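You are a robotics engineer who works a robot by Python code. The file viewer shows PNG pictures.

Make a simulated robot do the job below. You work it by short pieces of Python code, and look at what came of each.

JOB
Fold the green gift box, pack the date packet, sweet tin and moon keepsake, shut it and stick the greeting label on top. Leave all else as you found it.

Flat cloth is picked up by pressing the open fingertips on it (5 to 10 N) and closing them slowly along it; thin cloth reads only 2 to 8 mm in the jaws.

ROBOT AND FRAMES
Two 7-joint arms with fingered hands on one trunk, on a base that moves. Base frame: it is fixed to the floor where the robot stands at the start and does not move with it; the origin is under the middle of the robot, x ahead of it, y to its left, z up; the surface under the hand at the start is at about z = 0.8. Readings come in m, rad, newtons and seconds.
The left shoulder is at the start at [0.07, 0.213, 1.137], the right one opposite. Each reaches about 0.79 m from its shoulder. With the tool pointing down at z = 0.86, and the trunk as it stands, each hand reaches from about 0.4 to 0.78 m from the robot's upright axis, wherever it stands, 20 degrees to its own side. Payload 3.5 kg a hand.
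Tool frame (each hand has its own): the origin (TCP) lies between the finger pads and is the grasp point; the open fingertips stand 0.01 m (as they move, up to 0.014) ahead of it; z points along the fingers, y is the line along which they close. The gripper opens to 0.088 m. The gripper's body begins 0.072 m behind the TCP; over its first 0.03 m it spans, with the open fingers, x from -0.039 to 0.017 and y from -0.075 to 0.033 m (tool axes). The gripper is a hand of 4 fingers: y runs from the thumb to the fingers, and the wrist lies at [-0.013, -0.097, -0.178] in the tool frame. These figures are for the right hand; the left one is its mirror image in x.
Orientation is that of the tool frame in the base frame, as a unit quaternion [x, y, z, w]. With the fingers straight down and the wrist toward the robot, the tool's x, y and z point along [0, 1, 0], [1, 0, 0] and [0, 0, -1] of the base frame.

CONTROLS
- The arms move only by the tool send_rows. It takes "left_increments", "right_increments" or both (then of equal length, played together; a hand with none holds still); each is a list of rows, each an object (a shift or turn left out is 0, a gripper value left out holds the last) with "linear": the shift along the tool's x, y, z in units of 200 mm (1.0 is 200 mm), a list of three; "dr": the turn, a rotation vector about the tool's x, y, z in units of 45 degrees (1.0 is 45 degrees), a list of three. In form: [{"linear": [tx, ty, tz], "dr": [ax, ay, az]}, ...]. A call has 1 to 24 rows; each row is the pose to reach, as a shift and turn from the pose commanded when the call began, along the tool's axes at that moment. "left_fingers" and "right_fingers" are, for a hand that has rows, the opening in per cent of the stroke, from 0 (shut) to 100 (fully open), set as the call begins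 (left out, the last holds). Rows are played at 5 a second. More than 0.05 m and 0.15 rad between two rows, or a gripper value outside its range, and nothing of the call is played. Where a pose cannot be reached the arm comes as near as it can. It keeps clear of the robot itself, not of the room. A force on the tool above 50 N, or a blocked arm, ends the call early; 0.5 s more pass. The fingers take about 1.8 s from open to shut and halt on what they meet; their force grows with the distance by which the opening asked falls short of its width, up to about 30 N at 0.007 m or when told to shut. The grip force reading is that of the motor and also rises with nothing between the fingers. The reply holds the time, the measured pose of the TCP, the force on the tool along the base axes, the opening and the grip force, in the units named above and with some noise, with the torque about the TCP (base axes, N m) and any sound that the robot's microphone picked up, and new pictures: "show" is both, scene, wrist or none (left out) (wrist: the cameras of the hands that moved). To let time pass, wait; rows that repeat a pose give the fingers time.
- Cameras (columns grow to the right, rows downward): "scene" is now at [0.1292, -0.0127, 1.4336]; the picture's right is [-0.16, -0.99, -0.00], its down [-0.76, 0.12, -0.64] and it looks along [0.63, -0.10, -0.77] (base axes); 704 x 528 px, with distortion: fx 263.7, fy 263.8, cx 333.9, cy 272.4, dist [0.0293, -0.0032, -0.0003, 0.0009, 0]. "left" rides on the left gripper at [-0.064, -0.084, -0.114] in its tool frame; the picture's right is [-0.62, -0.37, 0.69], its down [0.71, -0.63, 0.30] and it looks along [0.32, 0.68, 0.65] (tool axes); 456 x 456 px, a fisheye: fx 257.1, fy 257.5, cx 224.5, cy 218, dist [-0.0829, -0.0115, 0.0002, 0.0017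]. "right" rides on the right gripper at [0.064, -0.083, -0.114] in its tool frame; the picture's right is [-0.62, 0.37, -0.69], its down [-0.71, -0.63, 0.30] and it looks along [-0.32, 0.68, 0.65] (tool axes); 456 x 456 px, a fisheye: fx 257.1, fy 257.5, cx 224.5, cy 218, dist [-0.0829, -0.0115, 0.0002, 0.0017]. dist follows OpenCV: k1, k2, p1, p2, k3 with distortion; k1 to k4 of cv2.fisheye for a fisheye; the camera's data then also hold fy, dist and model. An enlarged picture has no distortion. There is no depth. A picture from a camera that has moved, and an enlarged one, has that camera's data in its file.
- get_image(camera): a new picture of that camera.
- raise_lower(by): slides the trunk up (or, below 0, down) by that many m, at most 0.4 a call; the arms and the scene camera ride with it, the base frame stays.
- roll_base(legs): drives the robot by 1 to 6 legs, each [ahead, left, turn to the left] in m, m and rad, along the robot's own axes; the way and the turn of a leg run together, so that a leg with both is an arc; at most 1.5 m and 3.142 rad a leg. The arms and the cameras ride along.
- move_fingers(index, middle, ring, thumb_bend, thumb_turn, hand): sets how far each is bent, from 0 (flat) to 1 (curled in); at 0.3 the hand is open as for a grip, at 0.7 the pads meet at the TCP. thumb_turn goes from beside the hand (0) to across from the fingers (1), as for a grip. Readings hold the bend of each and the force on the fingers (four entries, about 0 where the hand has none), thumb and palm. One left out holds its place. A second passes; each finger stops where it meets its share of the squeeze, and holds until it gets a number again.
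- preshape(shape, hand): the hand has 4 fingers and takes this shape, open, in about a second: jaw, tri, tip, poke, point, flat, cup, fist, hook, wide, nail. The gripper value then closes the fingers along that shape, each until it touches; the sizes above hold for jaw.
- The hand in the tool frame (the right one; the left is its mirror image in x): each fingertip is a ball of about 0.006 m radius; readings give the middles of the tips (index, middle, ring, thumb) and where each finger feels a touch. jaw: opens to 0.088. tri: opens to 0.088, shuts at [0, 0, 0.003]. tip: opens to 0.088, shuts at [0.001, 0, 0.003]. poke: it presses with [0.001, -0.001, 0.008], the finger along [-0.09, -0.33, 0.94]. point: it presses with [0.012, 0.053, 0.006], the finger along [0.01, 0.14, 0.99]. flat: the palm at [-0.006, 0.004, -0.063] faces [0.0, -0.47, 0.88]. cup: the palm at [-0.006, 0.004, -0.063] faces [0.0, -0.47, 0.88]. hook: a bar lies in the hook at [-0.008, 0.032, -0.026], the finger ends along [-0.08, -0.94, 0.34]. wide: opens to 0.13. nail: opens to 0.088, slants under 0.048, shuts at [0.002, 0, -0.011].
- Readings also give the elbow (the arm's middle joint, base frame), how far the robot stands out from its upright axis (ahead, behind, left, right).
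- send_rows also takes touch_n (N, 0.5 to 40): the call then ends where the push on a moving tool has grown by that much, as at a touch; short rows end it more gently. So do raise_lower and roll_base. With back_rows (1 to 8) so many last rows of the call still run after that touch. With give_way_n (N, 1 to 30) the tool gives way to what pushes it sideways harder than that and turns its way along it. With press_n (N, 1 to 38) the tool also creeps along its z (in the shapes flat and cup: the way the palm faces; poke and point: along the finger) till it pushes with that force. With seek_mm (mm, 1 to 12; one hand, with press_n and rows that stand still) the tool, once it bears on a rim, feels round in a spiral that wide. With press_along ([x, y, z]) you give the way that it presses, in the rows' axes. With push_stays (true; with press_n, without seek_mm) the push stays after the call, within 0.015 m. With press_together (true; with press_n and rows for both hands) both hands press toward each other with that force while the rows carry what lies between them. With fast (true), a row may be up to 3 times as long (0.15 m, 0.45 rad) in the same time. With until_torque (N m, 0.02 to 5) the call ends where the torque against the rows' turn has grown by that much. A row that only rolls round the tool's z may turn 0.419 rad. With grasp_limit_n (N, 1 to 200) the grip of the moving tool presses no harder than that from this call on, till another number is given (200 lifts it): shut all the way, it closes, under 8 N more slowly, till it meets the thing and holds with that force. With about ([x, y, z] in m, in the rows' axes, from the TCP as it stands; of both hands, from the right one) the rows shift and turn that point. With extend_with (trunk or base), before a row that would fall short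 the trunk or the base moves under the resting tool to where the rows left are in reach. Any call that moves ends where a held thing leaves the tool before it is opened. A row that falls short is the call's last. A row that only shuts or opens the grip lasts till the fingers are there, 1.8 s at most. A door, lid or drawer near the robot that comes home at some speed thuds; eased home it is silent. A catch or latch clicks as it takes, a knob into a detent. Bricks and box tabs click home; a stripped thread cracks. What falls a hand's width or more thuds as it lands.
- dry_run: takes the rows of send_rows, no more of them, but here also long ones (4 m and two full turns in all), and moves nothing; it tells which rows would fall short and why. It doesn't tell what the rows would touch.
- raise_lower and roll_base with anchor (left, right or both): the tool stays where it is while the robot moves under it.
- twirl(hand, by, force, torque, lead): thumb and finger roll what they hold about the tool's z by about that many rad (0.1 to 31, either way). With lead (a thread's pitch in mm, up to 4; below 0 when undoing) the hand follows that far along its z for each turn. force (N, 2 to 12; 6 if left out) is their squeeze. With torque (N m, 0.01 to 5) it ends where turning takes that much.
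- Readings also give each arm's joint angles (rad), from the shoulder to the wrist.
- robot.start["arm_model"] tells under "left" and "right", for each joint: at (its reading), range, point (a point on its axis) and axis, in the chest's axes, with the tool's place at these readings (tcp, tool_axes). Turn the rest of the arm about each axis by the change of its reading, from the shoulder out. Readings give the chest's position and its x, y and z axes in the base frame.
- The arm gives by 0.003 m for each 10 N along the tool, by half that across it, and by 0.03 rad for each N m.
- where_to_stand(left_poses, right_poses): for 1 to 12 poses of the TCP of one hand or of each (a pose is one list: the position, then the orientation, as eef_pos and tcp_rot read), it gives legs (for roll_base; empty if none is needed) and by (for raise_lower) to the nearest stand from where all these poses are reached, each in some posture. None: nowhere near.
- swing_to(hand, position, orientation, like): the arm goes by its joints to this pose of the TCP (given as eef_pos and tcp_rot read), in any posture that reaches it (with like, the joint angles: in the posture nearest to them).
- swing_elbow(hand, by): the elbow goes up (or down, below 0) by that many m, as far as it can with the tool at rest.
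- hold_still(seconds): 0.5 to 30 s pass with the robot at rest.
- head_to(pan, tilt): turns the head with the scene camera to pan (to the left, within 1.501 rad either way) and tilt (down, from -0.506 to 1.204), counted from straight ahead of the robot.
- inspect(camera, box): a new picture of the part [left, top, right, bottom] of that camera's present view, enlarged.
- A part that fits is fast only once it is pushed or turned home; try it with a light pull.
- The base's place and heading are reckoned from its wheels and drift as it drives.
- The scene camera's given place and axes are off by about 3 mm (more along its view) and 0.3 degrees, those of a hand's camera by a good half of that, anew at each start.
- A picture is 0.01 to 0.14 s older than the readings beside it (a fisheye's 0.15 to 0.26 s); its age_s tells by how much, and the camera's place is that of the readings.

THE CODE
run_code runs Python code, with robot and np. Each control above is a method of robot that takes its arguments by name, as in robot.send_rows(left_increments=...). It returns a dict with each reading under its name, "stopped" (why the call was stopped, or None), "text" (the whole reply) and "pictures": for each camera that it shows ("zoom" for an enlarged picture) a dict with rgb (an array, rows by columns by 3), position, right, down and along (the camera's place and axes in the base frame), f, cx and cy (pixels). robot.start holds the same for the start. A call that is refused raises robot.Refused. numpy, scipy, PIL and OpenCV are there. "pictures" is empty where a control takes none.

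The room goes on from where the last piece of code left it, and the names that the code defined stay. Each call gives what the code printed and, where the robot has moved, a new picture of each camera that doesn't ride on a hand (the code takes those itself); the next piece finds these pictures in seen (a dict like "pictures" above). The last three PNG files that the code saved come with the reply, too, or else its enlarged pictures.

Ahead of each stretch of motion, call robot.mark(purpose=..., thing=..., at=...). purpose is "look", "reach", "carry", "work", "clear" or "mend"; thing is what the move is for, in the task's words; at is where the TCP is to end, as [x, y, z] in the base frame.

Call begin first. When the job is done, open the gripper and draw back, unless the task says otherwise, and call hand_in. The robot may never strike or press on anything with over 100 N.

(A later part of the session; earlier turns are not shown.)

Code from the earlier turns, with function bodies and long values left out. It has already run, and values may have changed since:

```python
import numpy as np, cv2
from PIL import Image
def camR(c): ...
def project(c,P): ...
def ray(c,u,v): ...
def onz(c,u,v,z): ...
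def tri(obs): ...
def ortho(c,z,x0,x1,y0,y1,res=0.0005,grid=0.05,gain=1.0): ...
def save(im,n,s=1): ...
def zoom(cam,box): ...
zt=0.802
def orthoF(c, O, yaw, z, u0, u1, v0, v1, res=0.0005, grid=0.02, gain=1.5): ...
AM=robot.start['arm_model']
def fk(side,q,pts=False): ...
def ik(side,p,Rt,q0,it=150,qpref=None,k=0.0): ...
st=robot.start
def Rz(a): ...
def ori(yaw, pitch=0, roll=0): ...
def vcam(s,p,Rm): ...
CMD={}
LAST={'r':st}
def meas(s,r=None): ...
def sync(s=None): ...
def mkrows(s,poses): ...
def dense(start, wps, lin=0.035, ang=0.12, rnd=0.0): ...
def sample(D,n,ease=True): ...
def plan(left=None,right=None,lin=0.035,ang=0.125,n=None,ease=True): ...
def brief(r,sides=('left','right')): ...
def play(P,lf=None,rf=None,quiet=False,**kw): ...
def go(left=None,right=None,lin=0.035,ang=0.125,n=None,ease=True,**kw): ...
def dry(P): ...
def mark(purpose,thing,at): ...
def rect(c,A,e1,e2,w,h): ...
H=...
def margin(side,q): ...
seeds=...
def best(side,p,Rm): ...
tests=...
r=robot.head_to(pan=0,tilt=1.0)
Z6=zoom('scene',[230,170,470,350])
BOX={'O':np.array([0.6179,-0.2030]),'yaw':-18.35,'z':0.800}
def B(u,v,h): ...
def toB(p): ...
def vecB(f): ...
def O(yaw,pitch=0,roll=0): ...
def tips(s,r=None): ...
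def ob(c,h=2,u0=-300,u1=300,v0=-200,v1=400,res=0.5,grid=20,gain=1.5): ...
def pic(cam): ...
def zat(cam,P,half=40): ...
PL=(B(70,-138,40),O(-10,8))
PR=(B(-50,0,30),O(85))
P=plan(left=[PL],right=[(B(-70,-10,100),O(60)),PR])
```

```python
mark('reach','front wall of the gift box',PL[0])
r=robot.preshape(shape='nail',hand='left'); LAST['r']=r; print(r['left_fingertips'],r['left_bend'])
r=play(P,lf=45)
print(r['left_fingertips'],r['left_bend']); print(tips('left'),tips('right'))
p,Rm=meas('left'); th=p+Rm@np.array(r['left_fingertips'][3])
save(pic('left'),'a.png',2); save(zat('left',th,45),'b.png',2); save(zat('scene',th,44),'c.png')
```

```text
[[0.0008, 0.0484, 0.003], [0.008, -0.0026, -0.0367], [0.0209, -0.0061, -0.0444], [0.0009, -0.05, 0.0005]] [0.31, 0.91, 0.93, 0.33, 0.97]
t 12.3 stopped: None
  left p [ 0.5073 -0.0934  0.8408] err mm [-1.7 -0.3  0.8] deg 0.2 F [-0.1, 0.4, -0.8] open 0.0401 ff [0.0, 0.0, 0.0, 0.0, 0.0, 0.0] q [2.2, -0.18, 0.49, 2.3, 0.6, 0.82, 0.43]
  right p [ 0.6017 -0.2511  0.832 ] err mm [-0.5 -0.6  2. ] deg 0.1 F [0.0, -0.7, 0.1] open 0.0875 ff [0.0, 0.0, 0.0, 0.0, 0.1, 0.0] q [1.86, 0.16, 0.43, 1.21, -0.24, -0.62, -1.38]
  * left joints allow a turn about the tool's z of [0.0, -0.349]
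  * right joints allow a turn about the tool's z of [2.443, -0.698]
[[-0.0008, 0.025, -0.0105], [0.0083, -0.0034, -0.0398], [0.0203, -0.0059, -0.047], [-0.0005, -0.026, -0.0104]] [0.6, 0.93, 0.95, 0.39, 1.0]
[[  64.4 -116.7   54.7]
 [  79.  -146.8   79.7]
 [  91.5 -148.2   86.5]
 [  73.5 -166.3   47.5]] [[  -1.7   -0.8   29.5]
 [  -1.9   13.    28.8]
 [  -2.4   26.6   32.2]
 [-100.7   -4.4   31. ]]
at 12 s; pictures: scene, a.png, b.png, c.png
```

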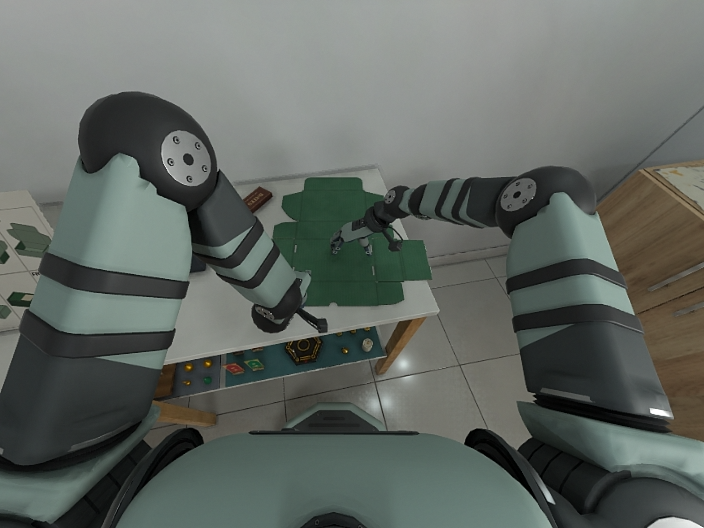

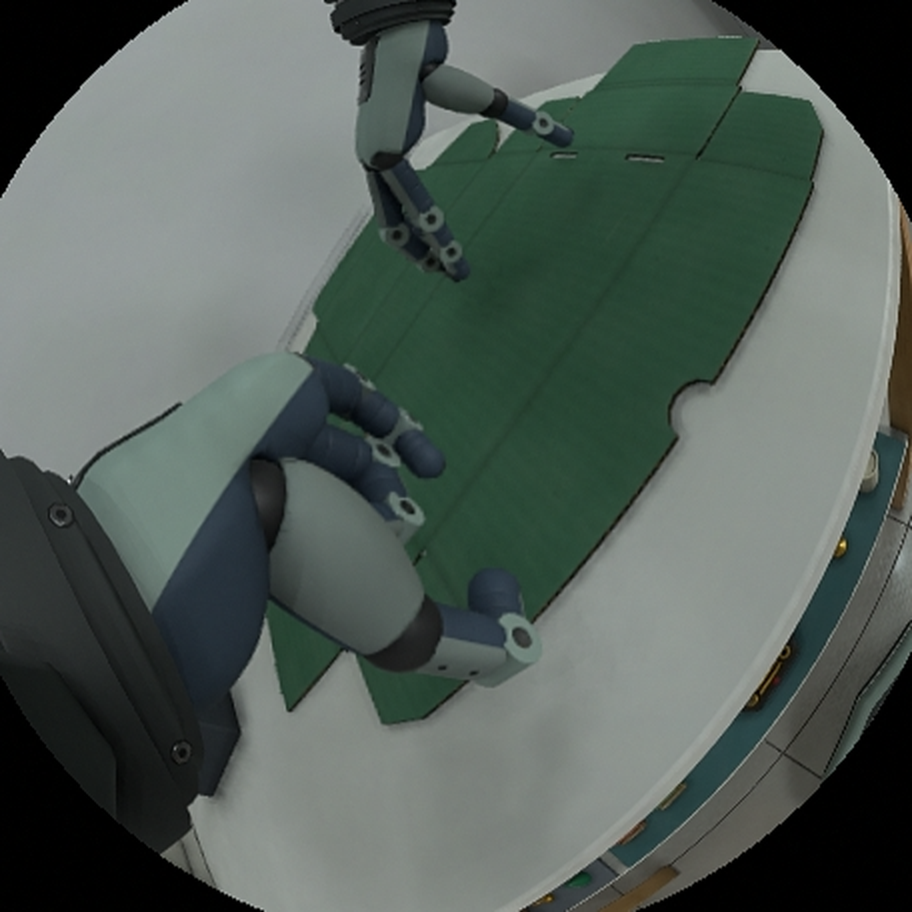

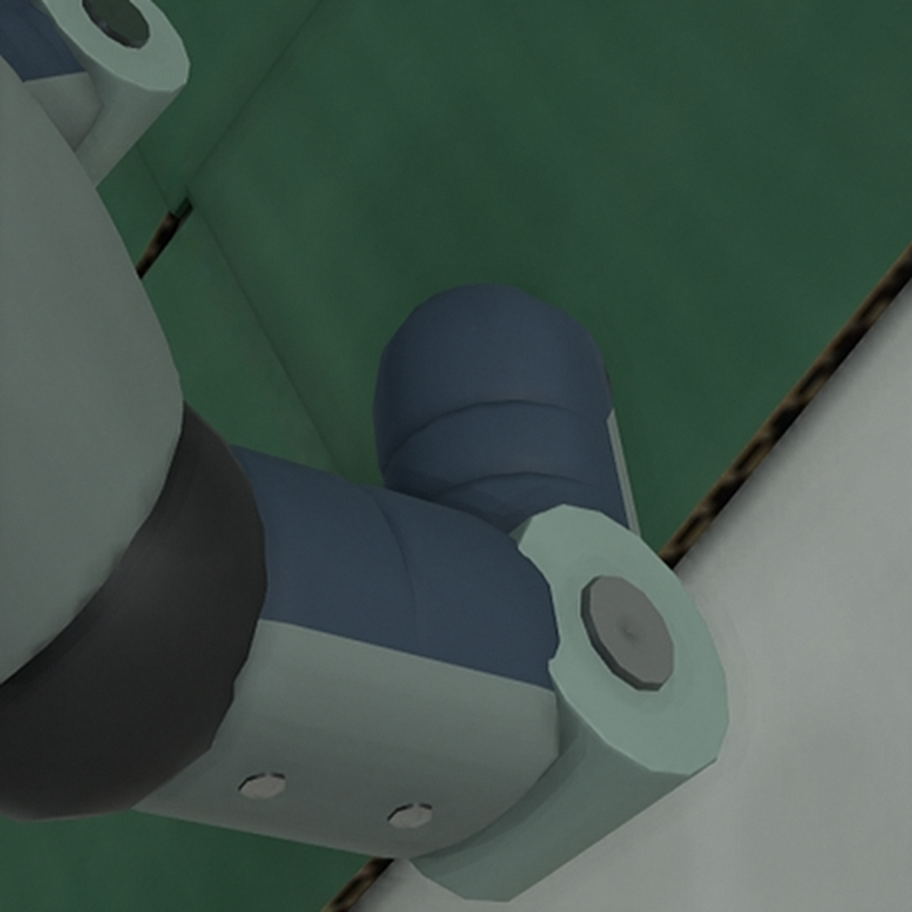

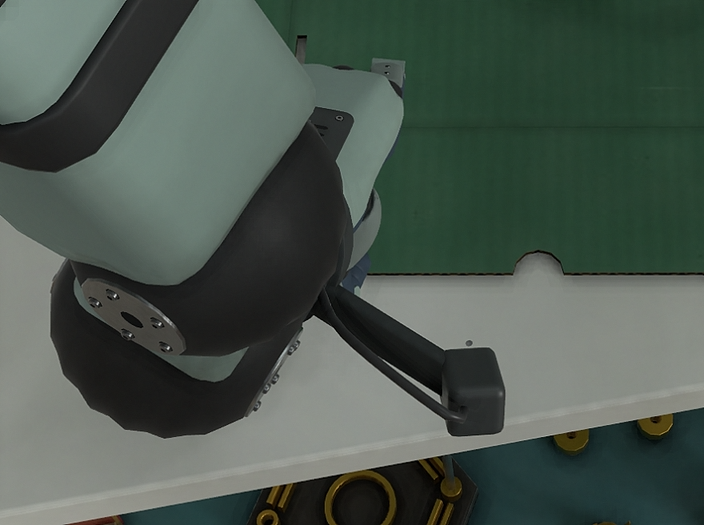

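```python
R2=pic('right'); save(R2,'a.png',2); ZR=zat('right',th,38); save(ZR,'b.png',2)
print(project(ZR,th)*2, toB(ZR['position']))
# side view: plane u = thumb's u
def side(c,axis,val,a0,a1,h0,h1,res=0.25,grid=10,gain=1.5,flip=False):
    As=np.arange(a0,a1,res); Hs=np.arange(h1,h0,-res)
    if flip: As=As[::-1]
    Hh,A=np.meshgrid(Hs,As,indexing='ij')
    e0=B(0,0,0); eu=B(1,0,0)-e0; ev=B(0,1,0)-e0; eh=np.array([0,0,0.001])
    P=e0+Hh[...,None]*eh+(val*eu+A[...,None]*ev if axis=='u' else val*ev+A[...,None]*eu)
    uv=project(c,P).astype(np.float32); im=cv2.remap(c['rgb'],uv[...,0],uv[...,1],cv2.INTER_CUBIC)
    im=np.clip(im.astype(float)*gain,0,255).astype(np.uint8); o=im.copy()
    for x in np.arange(np.ceil(h0/grid)*grid,h1,grid):
        r_=int(round((h1-x)/res)); cv2.line(o,(0,r_),(im.shape[1],r_),(255,255,0),1)
        for q in (im,o): cv2.putText(q,'%d'%x,(2,r_-2),0,0.4,(255,0,0),1)
    for y in np.arange(np.ceil(a0/grid)*grid,a1,grid):
        r_=int(np.argmin(abs(As-y))); cv2.line(o,(r_,0),(r_,im.shape[0]),(255,255,0),1)
        for q in (im,o): cv2.putText(q,'%d'%y,(r_+2,12),0,0.4,(255,0,0),1)
    return cv2.addWeighted(im,0.75,o,0.25,0)
save(side(ZR,'u',73.5,-205,-105,25,100,res=0.1),'c.png')
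```

```text
[537.03878386 528.45854366] [-127.33228282  -72.60502566  147.        ]
at 12 s; pictures: a.png, b.png, c.png
```

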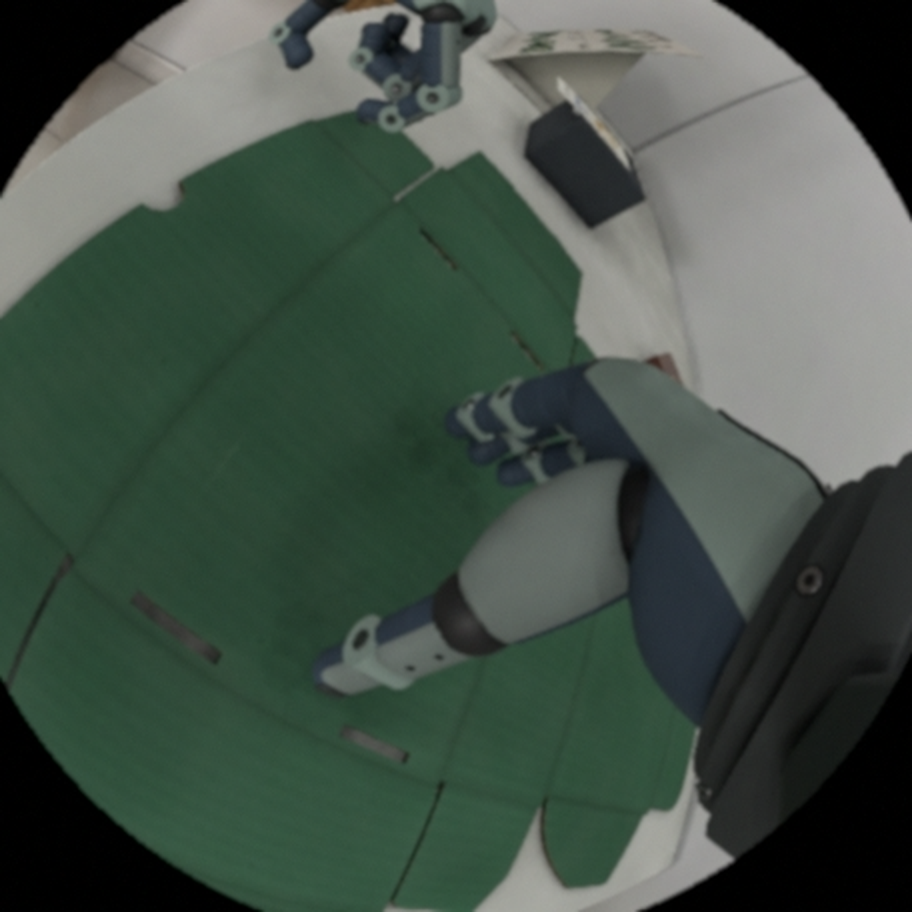

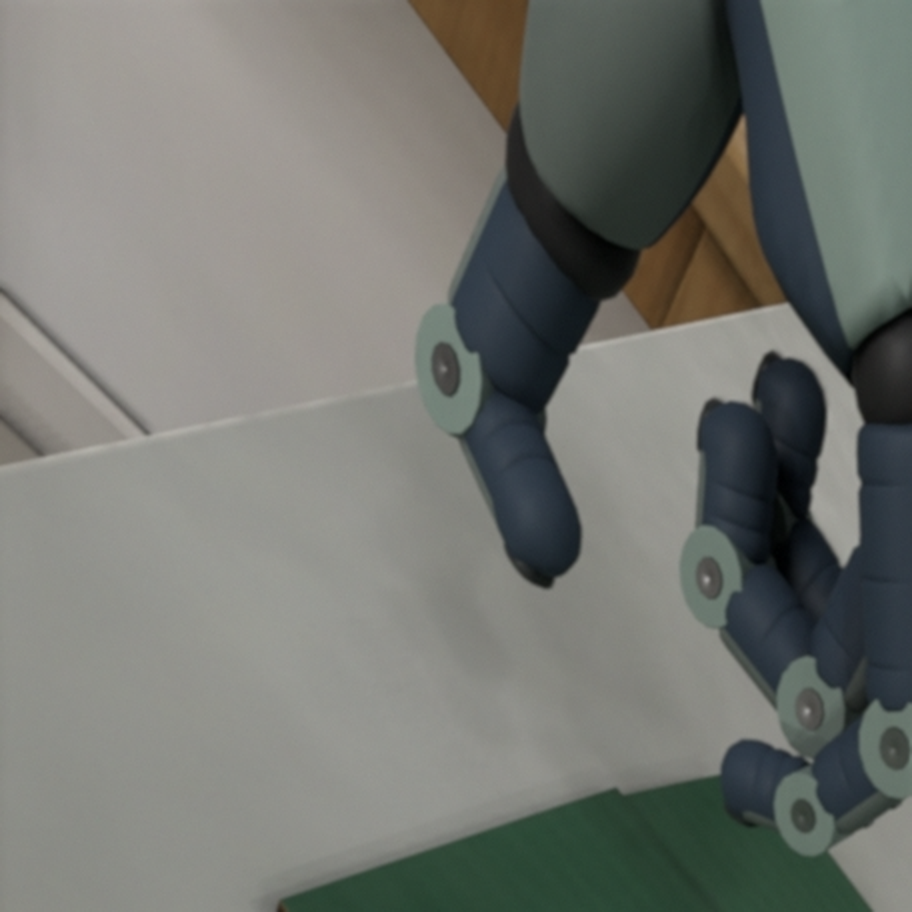

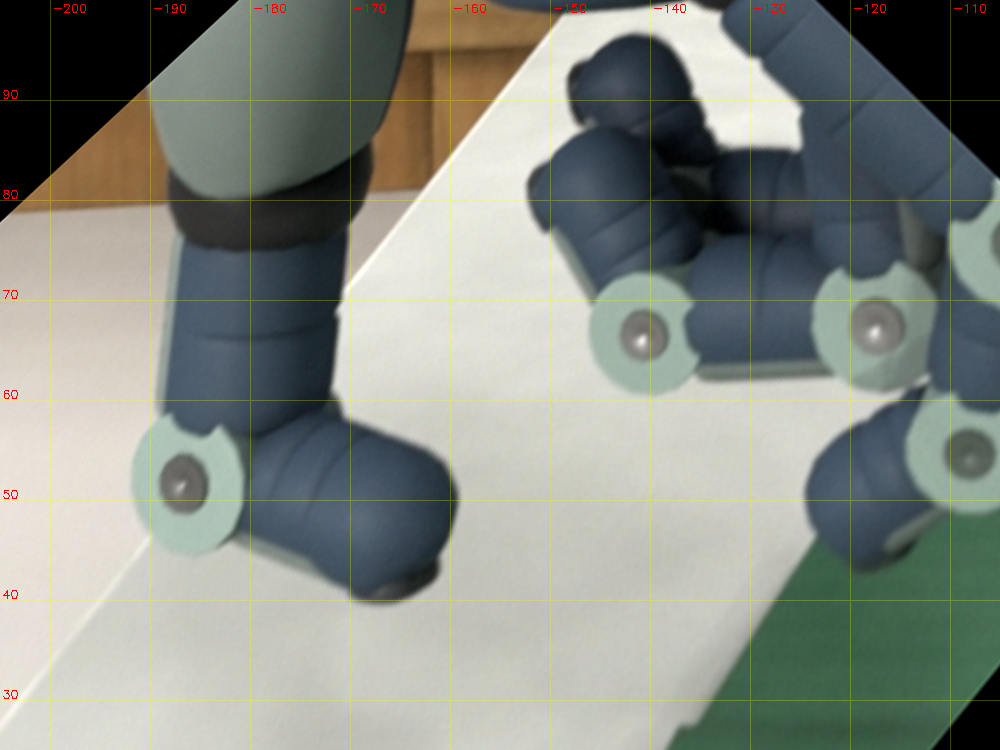

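```python
TH=np.array(LAST['r']['left_fingertips'][3])
def at(pt,Rm,off): return (np.array(pt)-Rm@np.array(off),Rm)
Rl=O(-10,6)
PL=at(B(72,-159,11),Rl,TH); PR=(B(-50,0,15),O(85,1.2))
mark('reach','base and front wall of the gift box',PR[0])
r=go(left=[PL],right=[PR],lin=0.012); print(tips('left'),tips('right'))
mark('work','hold the box base down',B(-50,0,11))
r=go(right=[CMD['right']],n=5,press_n=14,push_stays=True); print(tips('right'),r['right_fingertips']); print(r['text'][-600:])
```

```text
t 13.8 stopped: None
  left p [ 0.5135 -0.0978  0.8043] err mm [-0.1 -0.8  0.9] deg 0.3 F [0.3, 0.0, -0.1] open 0.0401 ff [0.0, 0.0, 0.1, 0.1, 0.0, 0.1] q [2.08, -0.18, 0.44, 2.2, 0.53, 0.82, 0.34]
  right p [ 0.6017 -0.2505  0.8154] err mm [-0.5 -0.   0.4] deg 0.1 F [0.1, -0.2, 0.4] open 0.0875 ff [0.0, 0.0, 0.0, 0.0, 0.0, 0.0] q [1.81, 0.16, 0.43, 1.18, -0.26, -0.61, -1.39]
  * left joints allow a turn about the tool's z of [0.0, -3.84]
  * right joints allow a turn about the tool's z of [2.443, -0.698]
[[  62.1 -109.    17.4]
 [  76.6 -138.3   43.5]
 [  89.  -139.4   50.3]
 [  71.2 -158.8   11.9]] [[  -1.1   -1.    13.9]
 [  -1.3   12.9   13.2]
 [  -1.8   26.4   16.7]
 [-100.1   -4.6   13.4]]
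t 15.3 stopped: None
  right p [ 0.6041 -0.2486  0.8111] err mm [ 1.9  1.9 -3.9] deg 1.0 F [-2.6, -2.0, 14.9] open 0.0867 ff [0.0, 10.4, 0.1, 0.0, 4.4, 0.0] q [1.78, 0.16, 0.43, 1.16, -0.27, -0.6, -1.4]
  * left_mean force [-0.08, 0.02, 0.25]
  * right_mean force [-1.26, -1.26, 9.73]
  * right_still pressing with 14
  * right_touch [None, [-0.0073, 0.0507, 0.0089], None, [0.0004, -0.0513, 0.0056]]
  * right joints allow a turn about the tool's z of [2.443, -0.698]
[[  1.5   0.7  10.1]
 [  0.7  14.8  10.6]
 [  0.7  28.   13.1]
 [-97.8  -3.1   7.6]] [[0.0048, 0.0488, 0.0026], [-0.0093, 0.0493, 0.0022], [-0.0225, 0.0505, -0.0001], [0.0, -0.0504, 0.0018]]
 0.0022], [-0.0225, 0.0505, -0.0001], [0.0, -0.0504, 0.0018]]
right_touch: [-, [-0.0073, 0.0507, 0.0089], -, [0.0004, -0.0513, 0.0056]]
right_joint angles: [1.778, 0.161, 0.431, 1.155, -0.274, -0.6, -1.4]
right_elbow: [0.346, -0.3752, 1.1701]
right joints allow a turn about the tool's z of: [2.443, -0.698]
trunk travel left (down, up): [-0.7, 0.14]
robot x, y, heading: [0.0813, -0.0239, -0.322]
stands out: [0.612, 0.265, 0.274, 0.317]
chest position: [0.0824, -0.0265, 1.1367]
chest axes: [[0.9484, -0.317, -0.0014], [0.317, 0.9484, 0.0007], [0.0011, -0.0011, 1.0]]
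head pan, tilt: [0.002, 1.002]
at 15 s; pictures: scene
```

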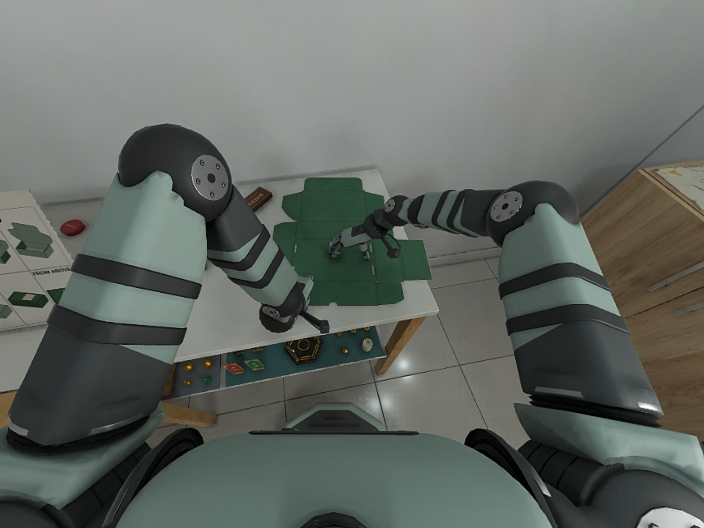

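```python
mark('work','front wall of the gift box',at(B(72,-152,6),Rl,TH)[0])
r=go(left=[at(B(72,-159,7.5),Rl,TH)],n=4,press_n=3,press_along=(Rl.T@np.array([0,0,-1.])).tolist()); print(tips('left'),vecB(r['left_force']))
p,Rm=meas('left'); th=p+Rm@np.array(r['left_fingertips'][3])
ZR=zat('right',th,38); save(side(ZR,'u',72,-195,-95,-10,60,res=0.1),'a.png'); save(zat('left',th,45),'b.png',2)
```

```text
t 16.6 stopped: None
  left p [ 0.5132 -0.0971  0.7973] err mm [-0.4 -0.1 -2.6] deg 0.3 F [1.2, -0.4, 2.9] open 0.0401 ff [0.0, 0.0, 0.1, 0.0, 2.6, 0.0] q [2.06, -0.18, 0.43, 2.18, 0.52, 0.83, 0.33]
  * left_touch [None, None, None, [0.0008, -0.0273, -0.0053]]
  * right_still pressing with 14
  * right_touch [None, [-0.0072, 0.0519, 0.0098], None, [0.0008, -0.0498, 0.0057]]
  * left joints allow a turn about the tool's z of [0.0, -3.84]
[[  62.7 -109.5   10.4]
 [  77.2 -138.8   36.5]
 [  89.6 -139.9   43.3]
 [  71.8 -159.3    6.7]] [-1.87540282e-03  1.26490967e+00  2.90000000e+00]
at 17 s; pictures: scene, a.png, b.png
```

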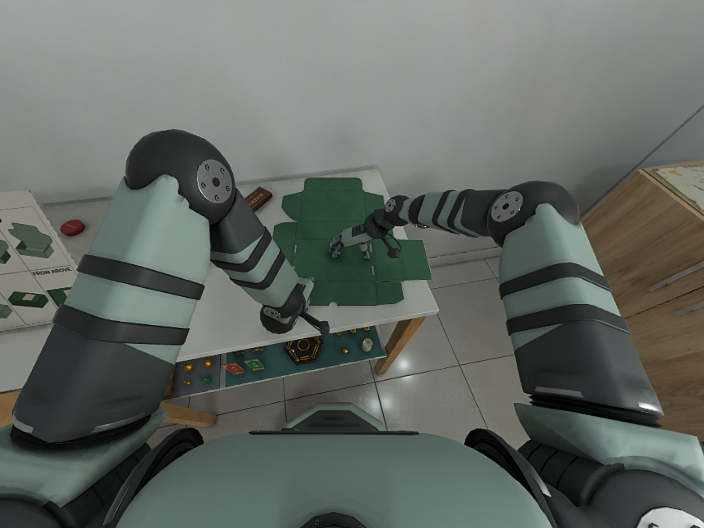

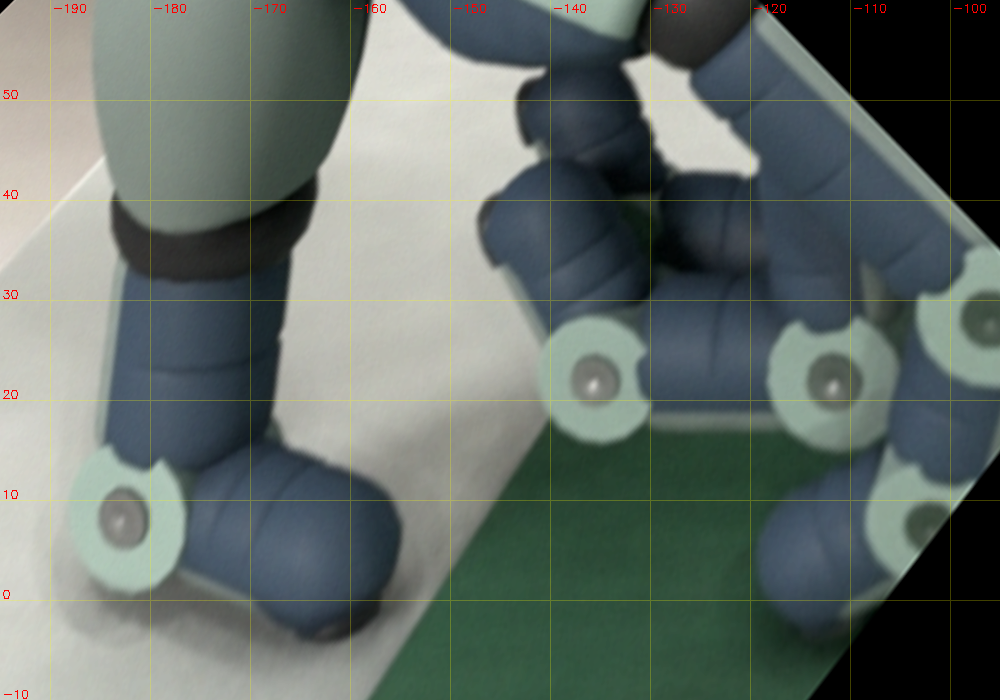

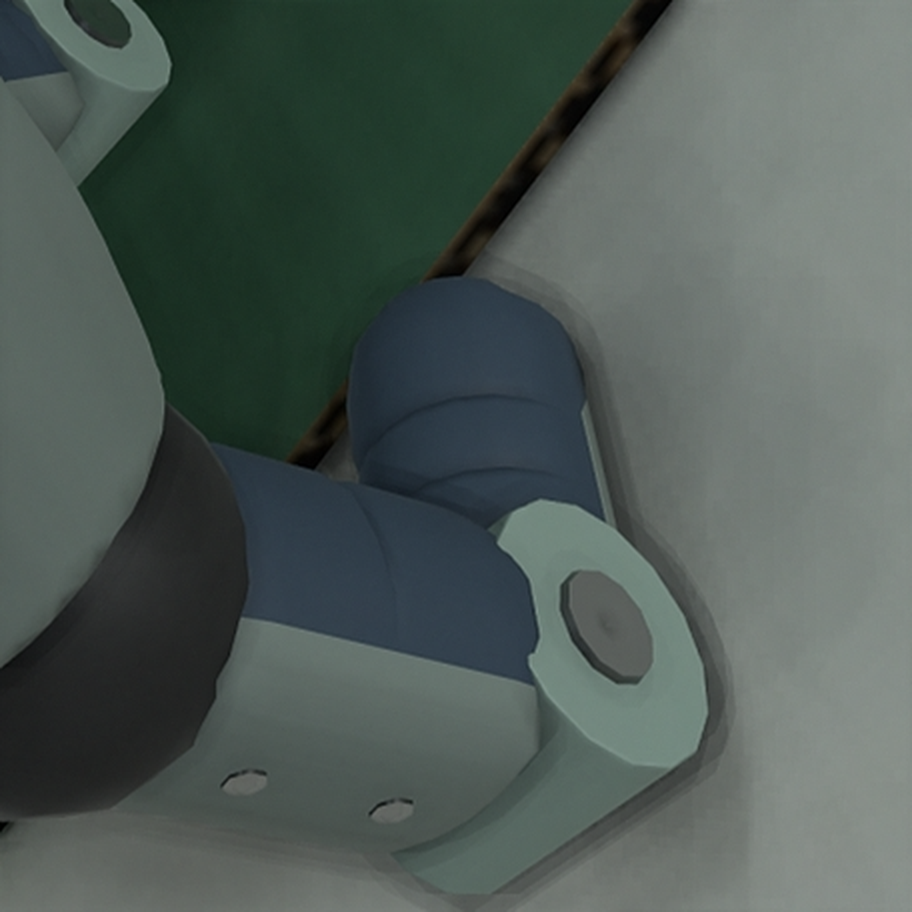

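```python
p0,Rl0=CMD['left']; dv=B(0,1,0)-B(0,0,0); du=B(1,0,0)-B(0,0,0); dh=np.array([0,0,0.001])
r=go(left=[(p0+dv*9-dh*0.3,Rl0)],n=5,press_n=3,press_along=(Rl0.T@np.array([0,0,-1.])).tolist()); print(tips('left'),vecB(r['left_force']),r['left_fingertips'][3])
p,Rm=meas('left'); th=p+Rm@np.array(r['left_fingertips'][3])
ZR=zat('right',th,38); save(side(ZR,'u',72,-195,-95,-10,60,res=0.1),'a.png'); save(zat('left',th,45),'b.png',2)
```

```text
t 18.1 stopped: None
  left p [ 0.5188 -0.0998  0.797 ] err mm [-2.9  0.1  0. ] deg 0.4 F [-1.7, 2.3, 1.1] open 0.0405 ff [0.1, 0.0, 0.1, 0.1, 3.7, 0.0] q [2.06, -0.17, 0.42, 2.15, 0.48, 0.8, 0.28]
  * left_touch [None, None, None, [0.0006, -0.0242, -0.0049]]
  * right_still pressing with 14
  * right_touch [None, [-0.0068, 0.0538, 0.0087], None, [0.0002, -0.0515, 0.0057]]
  * left joints allow a turn about the tool's z of [0.0, -3.84]
[[  61.9 -103.2   10. ]
 [  76.3 -132.4   36.2]
 [  88.7 -133.5   43.1]
 [  69.8 -154.9    6.1]] [ 1.64785207 -2.33764487  1.1       ] [-0.0019, -0.0274, -0.0119]
at 18 s; pictures: scene, a.png, b.png
```

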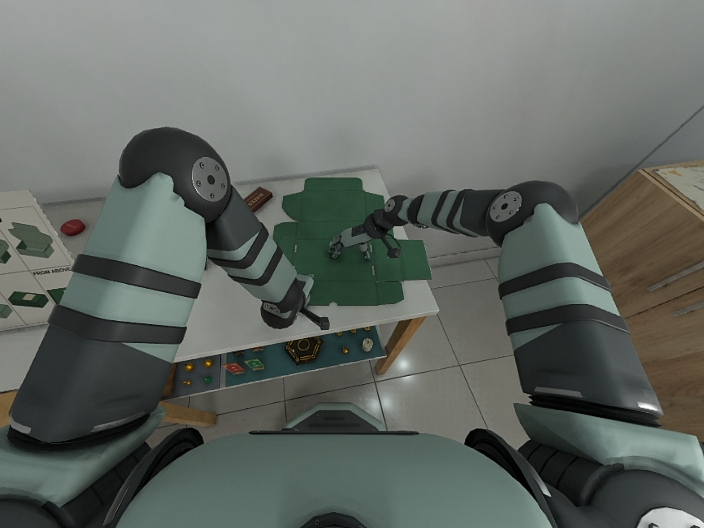

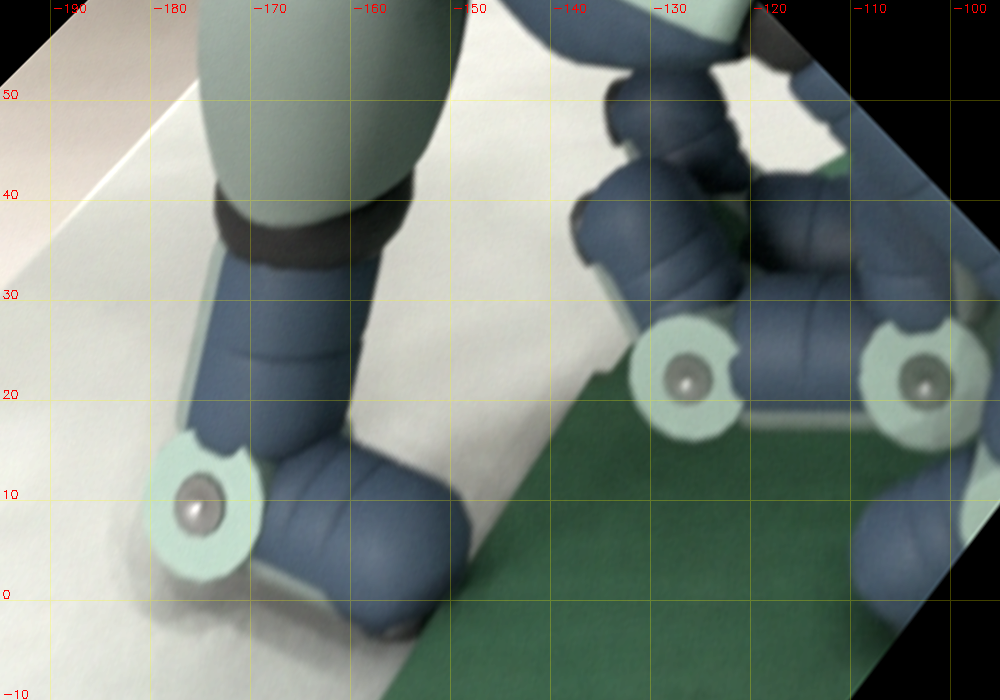

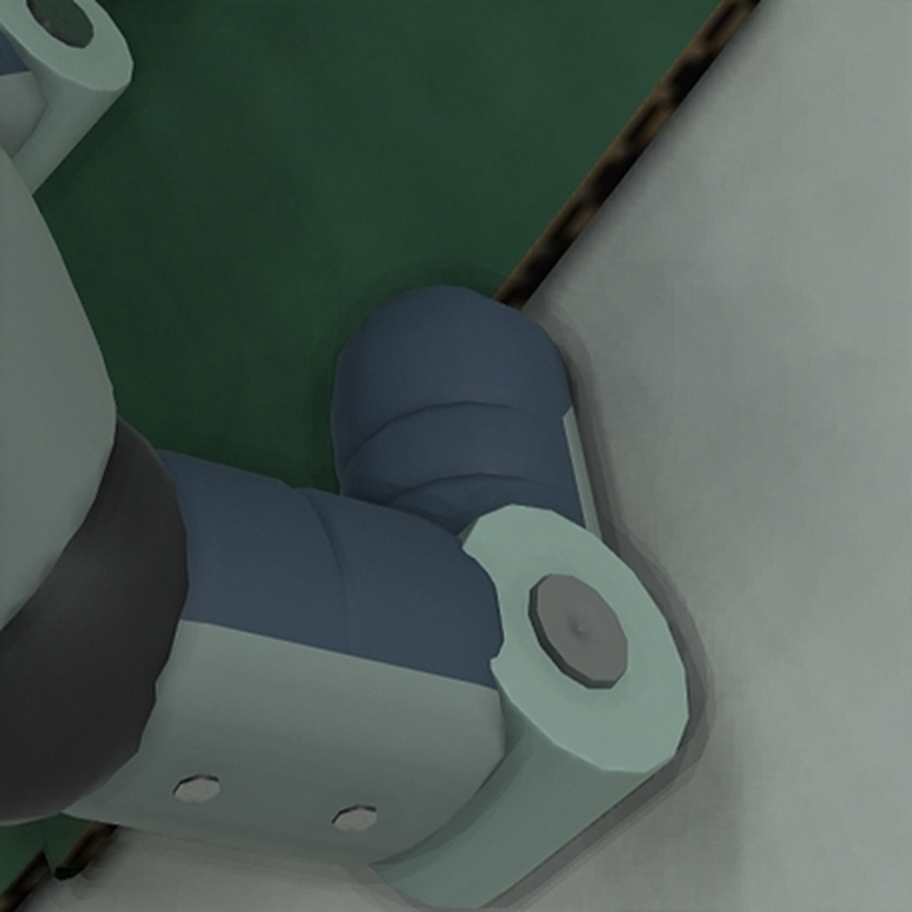

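```python
r=robot.get_image(camera='left'); print([k for k in r.keys()]); print(r['text'][:300])
CMD['left']=(np.r_[(p0+dv*9)[:2],CMD['left'][0][2]],Rl0)
def press(s,wps,N,along=(0,0,-1),n=None,**kw):
    P=plan(**{s:wps},n=n); a=np.array(along,float); a/=np.linalg.norm(a); end=P[s][-1]
    r=play(P,press_n=N,press_along=(CMD[s][1].T@a).tolist(),**kw)
    pm=meas(s)[0]; f=np.array(r[s+'_force'])
    CMD[s]=(end[0]+a*((pm-end[0])@a - (f@a)*0.0003),end[1]); return r
r=press('left',[(CMD['left'][0]+dv*4,Rl0)],3,n=4); print(tips('left'),vecB(r['left_force']),r['left_fingertips'][3])
def thumb(s,i=3):
    p,Rm=meas(s); return p+Rm@np.array(LAST['r'][s+'_fingertips'][i])
th=thumb('left')
ZR=zat('right',th,38); save(side(ZR,'u',70,-195,-95,-10,60,res=0.1),'a.png'); save(zat('left',th,45),'b.png',2)
```

```text
['stopped', 'text', 'taken', 'pictures']
taken
t 19.4 stopped: None
  left p [ 0.5216 -0.1009  0.7986] err mm [-3.9  0.3  1.6] deg 0.5 F [-5.6, 2.1, 4.7] open 0.0402 ff [0.1, 0.0, 0.0, 0.0, 8.2, 0.0] q [2.06, -0.16, 0.41, 2.14, 0.46, 0.78, 0.26]
  * left_touch [None, None, None, [0.0011, -0.0239, -0.0047]]
  * right_still pressing with 14
  * right_touch [None, [-0.007, 0.054, 0.0092], None, [0.001, -0.0531, 0.006]]
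  * left joints allow a turn about the tool's z of [2.967, -3.84]
[[  61.8 -100.2   11.5]
 [  76.1 -129.3   37.8]
 [  88.5 -130.4   44.7]
 [  68.8 -151.7    6.7]] [ 0.23022047 -5.97637001  4.7       ] [-0.0027, -0.0272, -0.0108]
at 19 s; pictures: scene, a.png, b.png
```

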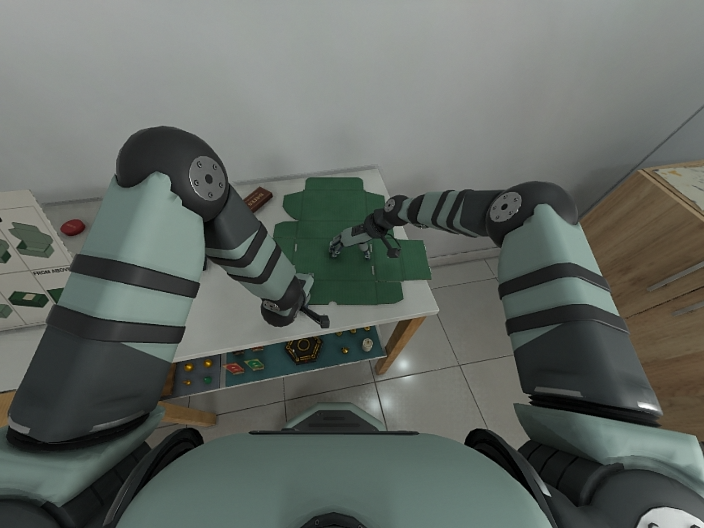

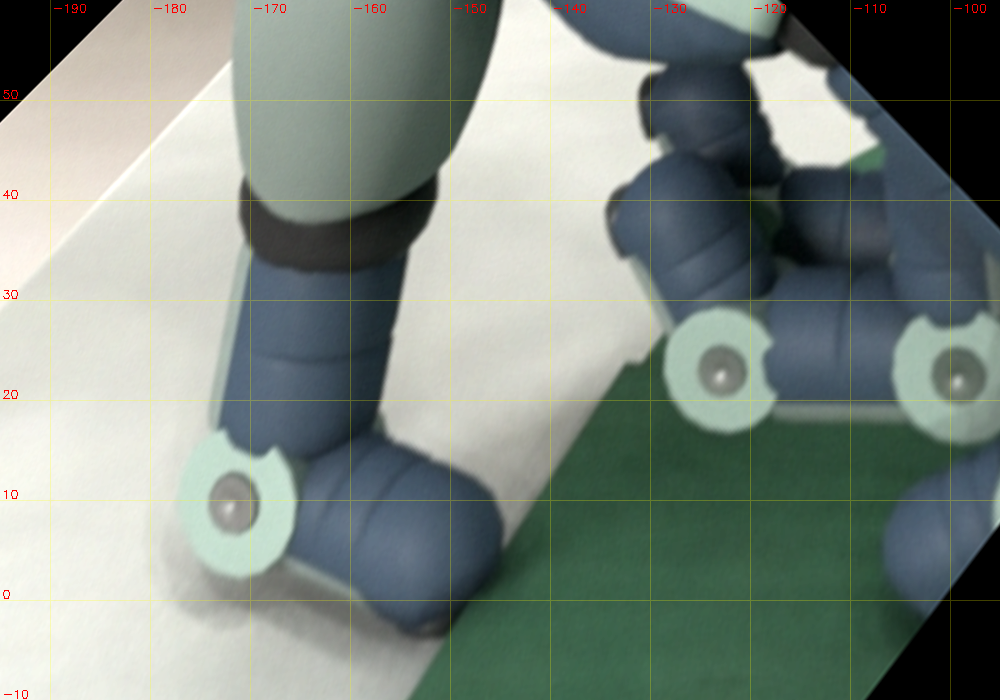

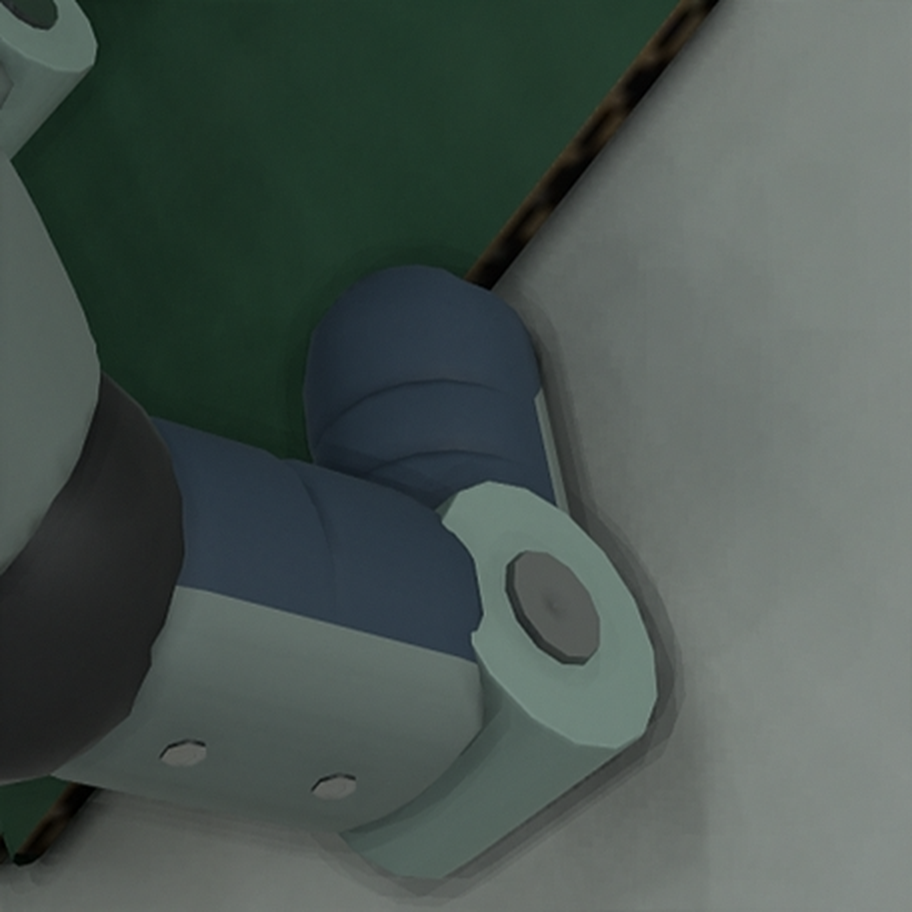

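```python
c0=toB(CMD['left'][0]+CMD['left'][1]@TH); print(c0)
HV=-73.0; HH=2.0
rad=np.hypot(c0[1]-HV,c0[2]-HH); a0=np.degrees(np.arctan2(c0[2]-HH,HV-c0[1])); print(rad,a0)
def farc(a,r_,u=c0[0]): return B(u,HV-r_*np.cos(np.radians(a)),HH+r_*np.sin(np.radians(a)))
r=go(left=[at(farc(a,rad+0.7),Rl0,TH) for a in (5,10,15,20,25)],n=7); print(tips('left'),vecB(r['left_force']),r['left_fingertips'][3])
th=thumb('left')
ZR=zat('right',th,50); save(side(ZR,'u',70,-185,-65,-10,70,res=0.12),'a.png'); save(pic('left'),'b.png',2)
```

```text
[  71.77343985 -146.35224752    4.74596493]
73.40362756499378 2.1438847910624634
t 22.1 stopped: None
  left p [ 0.5311 -0.1031  0.8254] err mm [-0.3  0.  -0.4] deg 0.3 F [-0.7, 0.0, 0.1] open 0.0405 ff [0.0, 0.0, 0.1, 0.0, 0.1, 0.0] q [2.16, -0.13, 0.44, 2.17, 0.45, 0.73, 0.25]
  * right_still pressing with 14
  * right_touch [None, [-0.0073, 0.0539, 0.0087], None, [0.0019, -0.0526, 0.0062]]
  * left joints allow a turn about the tool's z of [2.967, -3.84]
[[  62.6  -90.5   38.4]
 [  77.1 -119.7   64.6]
 [  89.5 -120.8   71.5]
 [  70.6 -141.8   35.2]] [-0.22037461 -0.66440577  0.1       ] [-0.0018, -0.0269, -0.0126]
at 22 s; pictures: scene, a.png, b.png
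```

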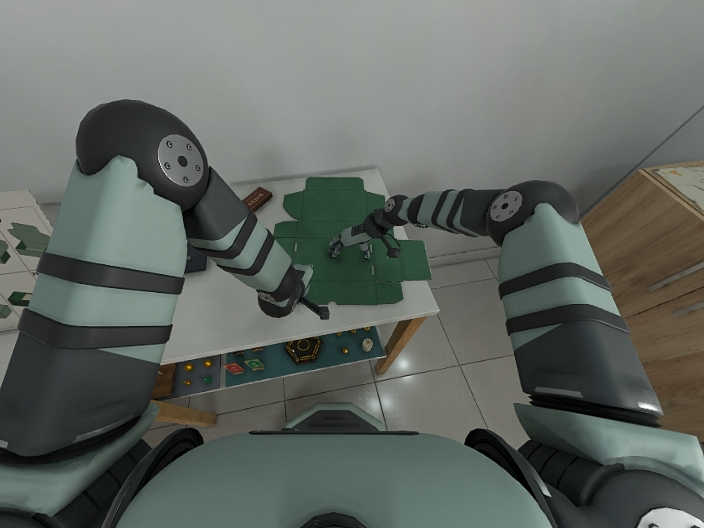

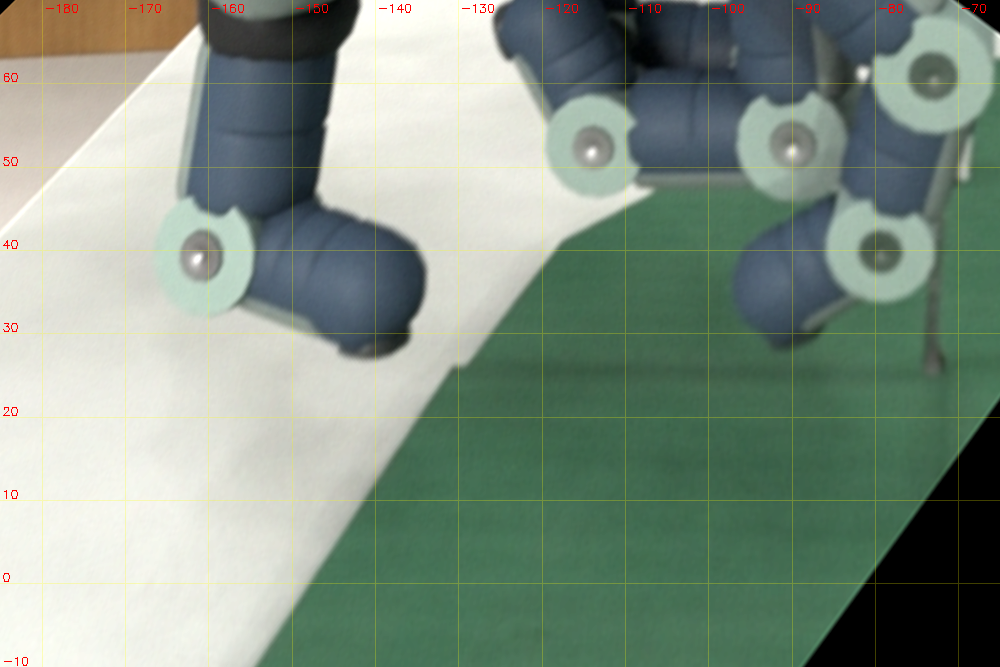

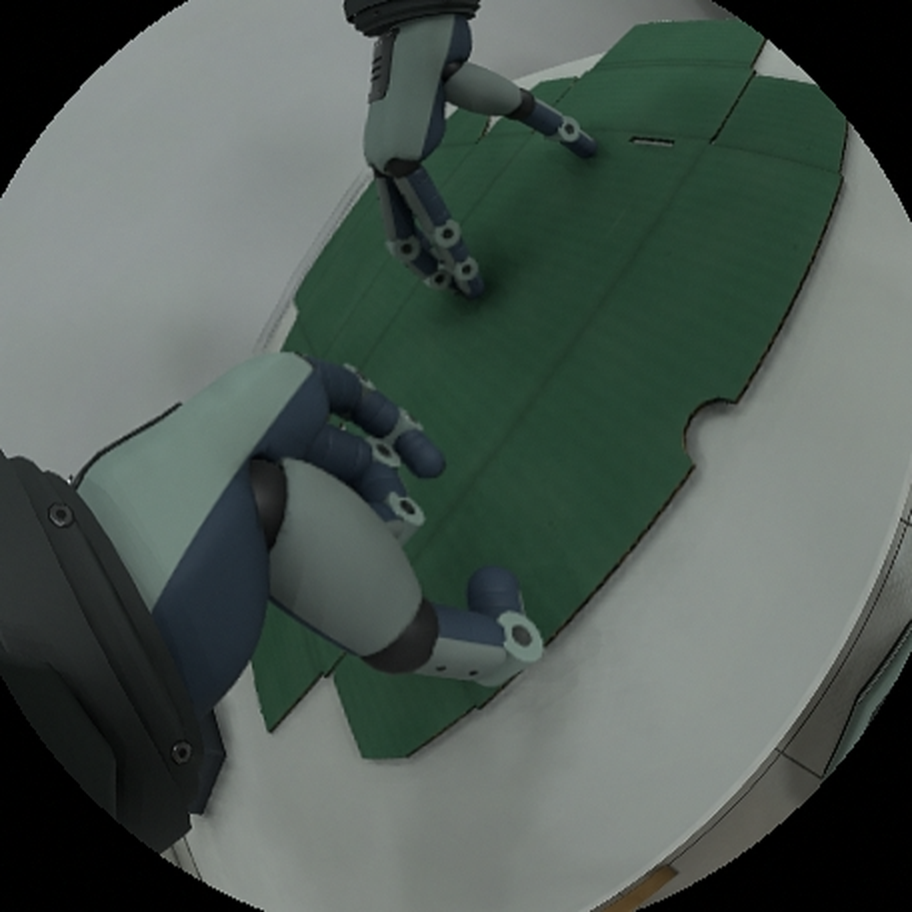

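```python
PAT=[(119,75),(-119,75),(-119,-75),(119,-75)]
def outline():
    half=[(0,-137),(6,-138.5),(10,-143),(11,-148),(115.5,-148),(115.5,-146),(160,-143.5),(185,-131),(185,-77),(192,-76),(192,-72.5),(200,-72),(270,-70),(270,70),(200,72),(192,72.5),(192,76),(185,79),(185,130),(160,143),(115.5,146),(110,149),(125,153),(140,166),(155,185),(172,210),(172,265),(108,286),(108,293),(103,293),(103,342),(98,355),(84,361),(0,361)]
    return half+[(-a,b) for a,b in half[::-1]]
def draw(c,polys,s=1.0,col=(255,0,0)):
    im=np.array(Image.fromarray(c['rgb']).resize((int(c['rgb'].shape[1]*s),int(c['rgb'].shape[0]*s)),Image.LANCZOS)); im=np.clip(im*1.3,0,255).astype(np.uint8)
    for P in polys:
        P=np.array(P); Q=np.concatenate([np.linspace(a,b,8) for a,b in zip(P[:-1],P[1:])]) if len(P)>1 else P
        uv=((project(c,Q)+0.5)*s-0.5)
        if len(P)==1: cv2.circle(im,tuple(int(x) for x in uv[0]),3,col,1)
        else: cv2.polylines(im,[(uv*16).astype(np.int32)],False,col,1,cv2.LINE_AA,4)
    return im
Z=zoom('scene',[230,170,470,350]); save(ob(Z),'a.png')
print(CMD['right'][0],toB(CMD['right'][0]),toB(meas('right')[0]),LAST['r']['right_force'])
```

```text
[ 0.6041 -0.2486  0.8111] [-47.62581839   1.25754624  11.1       ] [-46.96281917   1.98585389  10.8       ] [0.4, -1.4, 14.5]
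at 22 s; pictures: a.png
```

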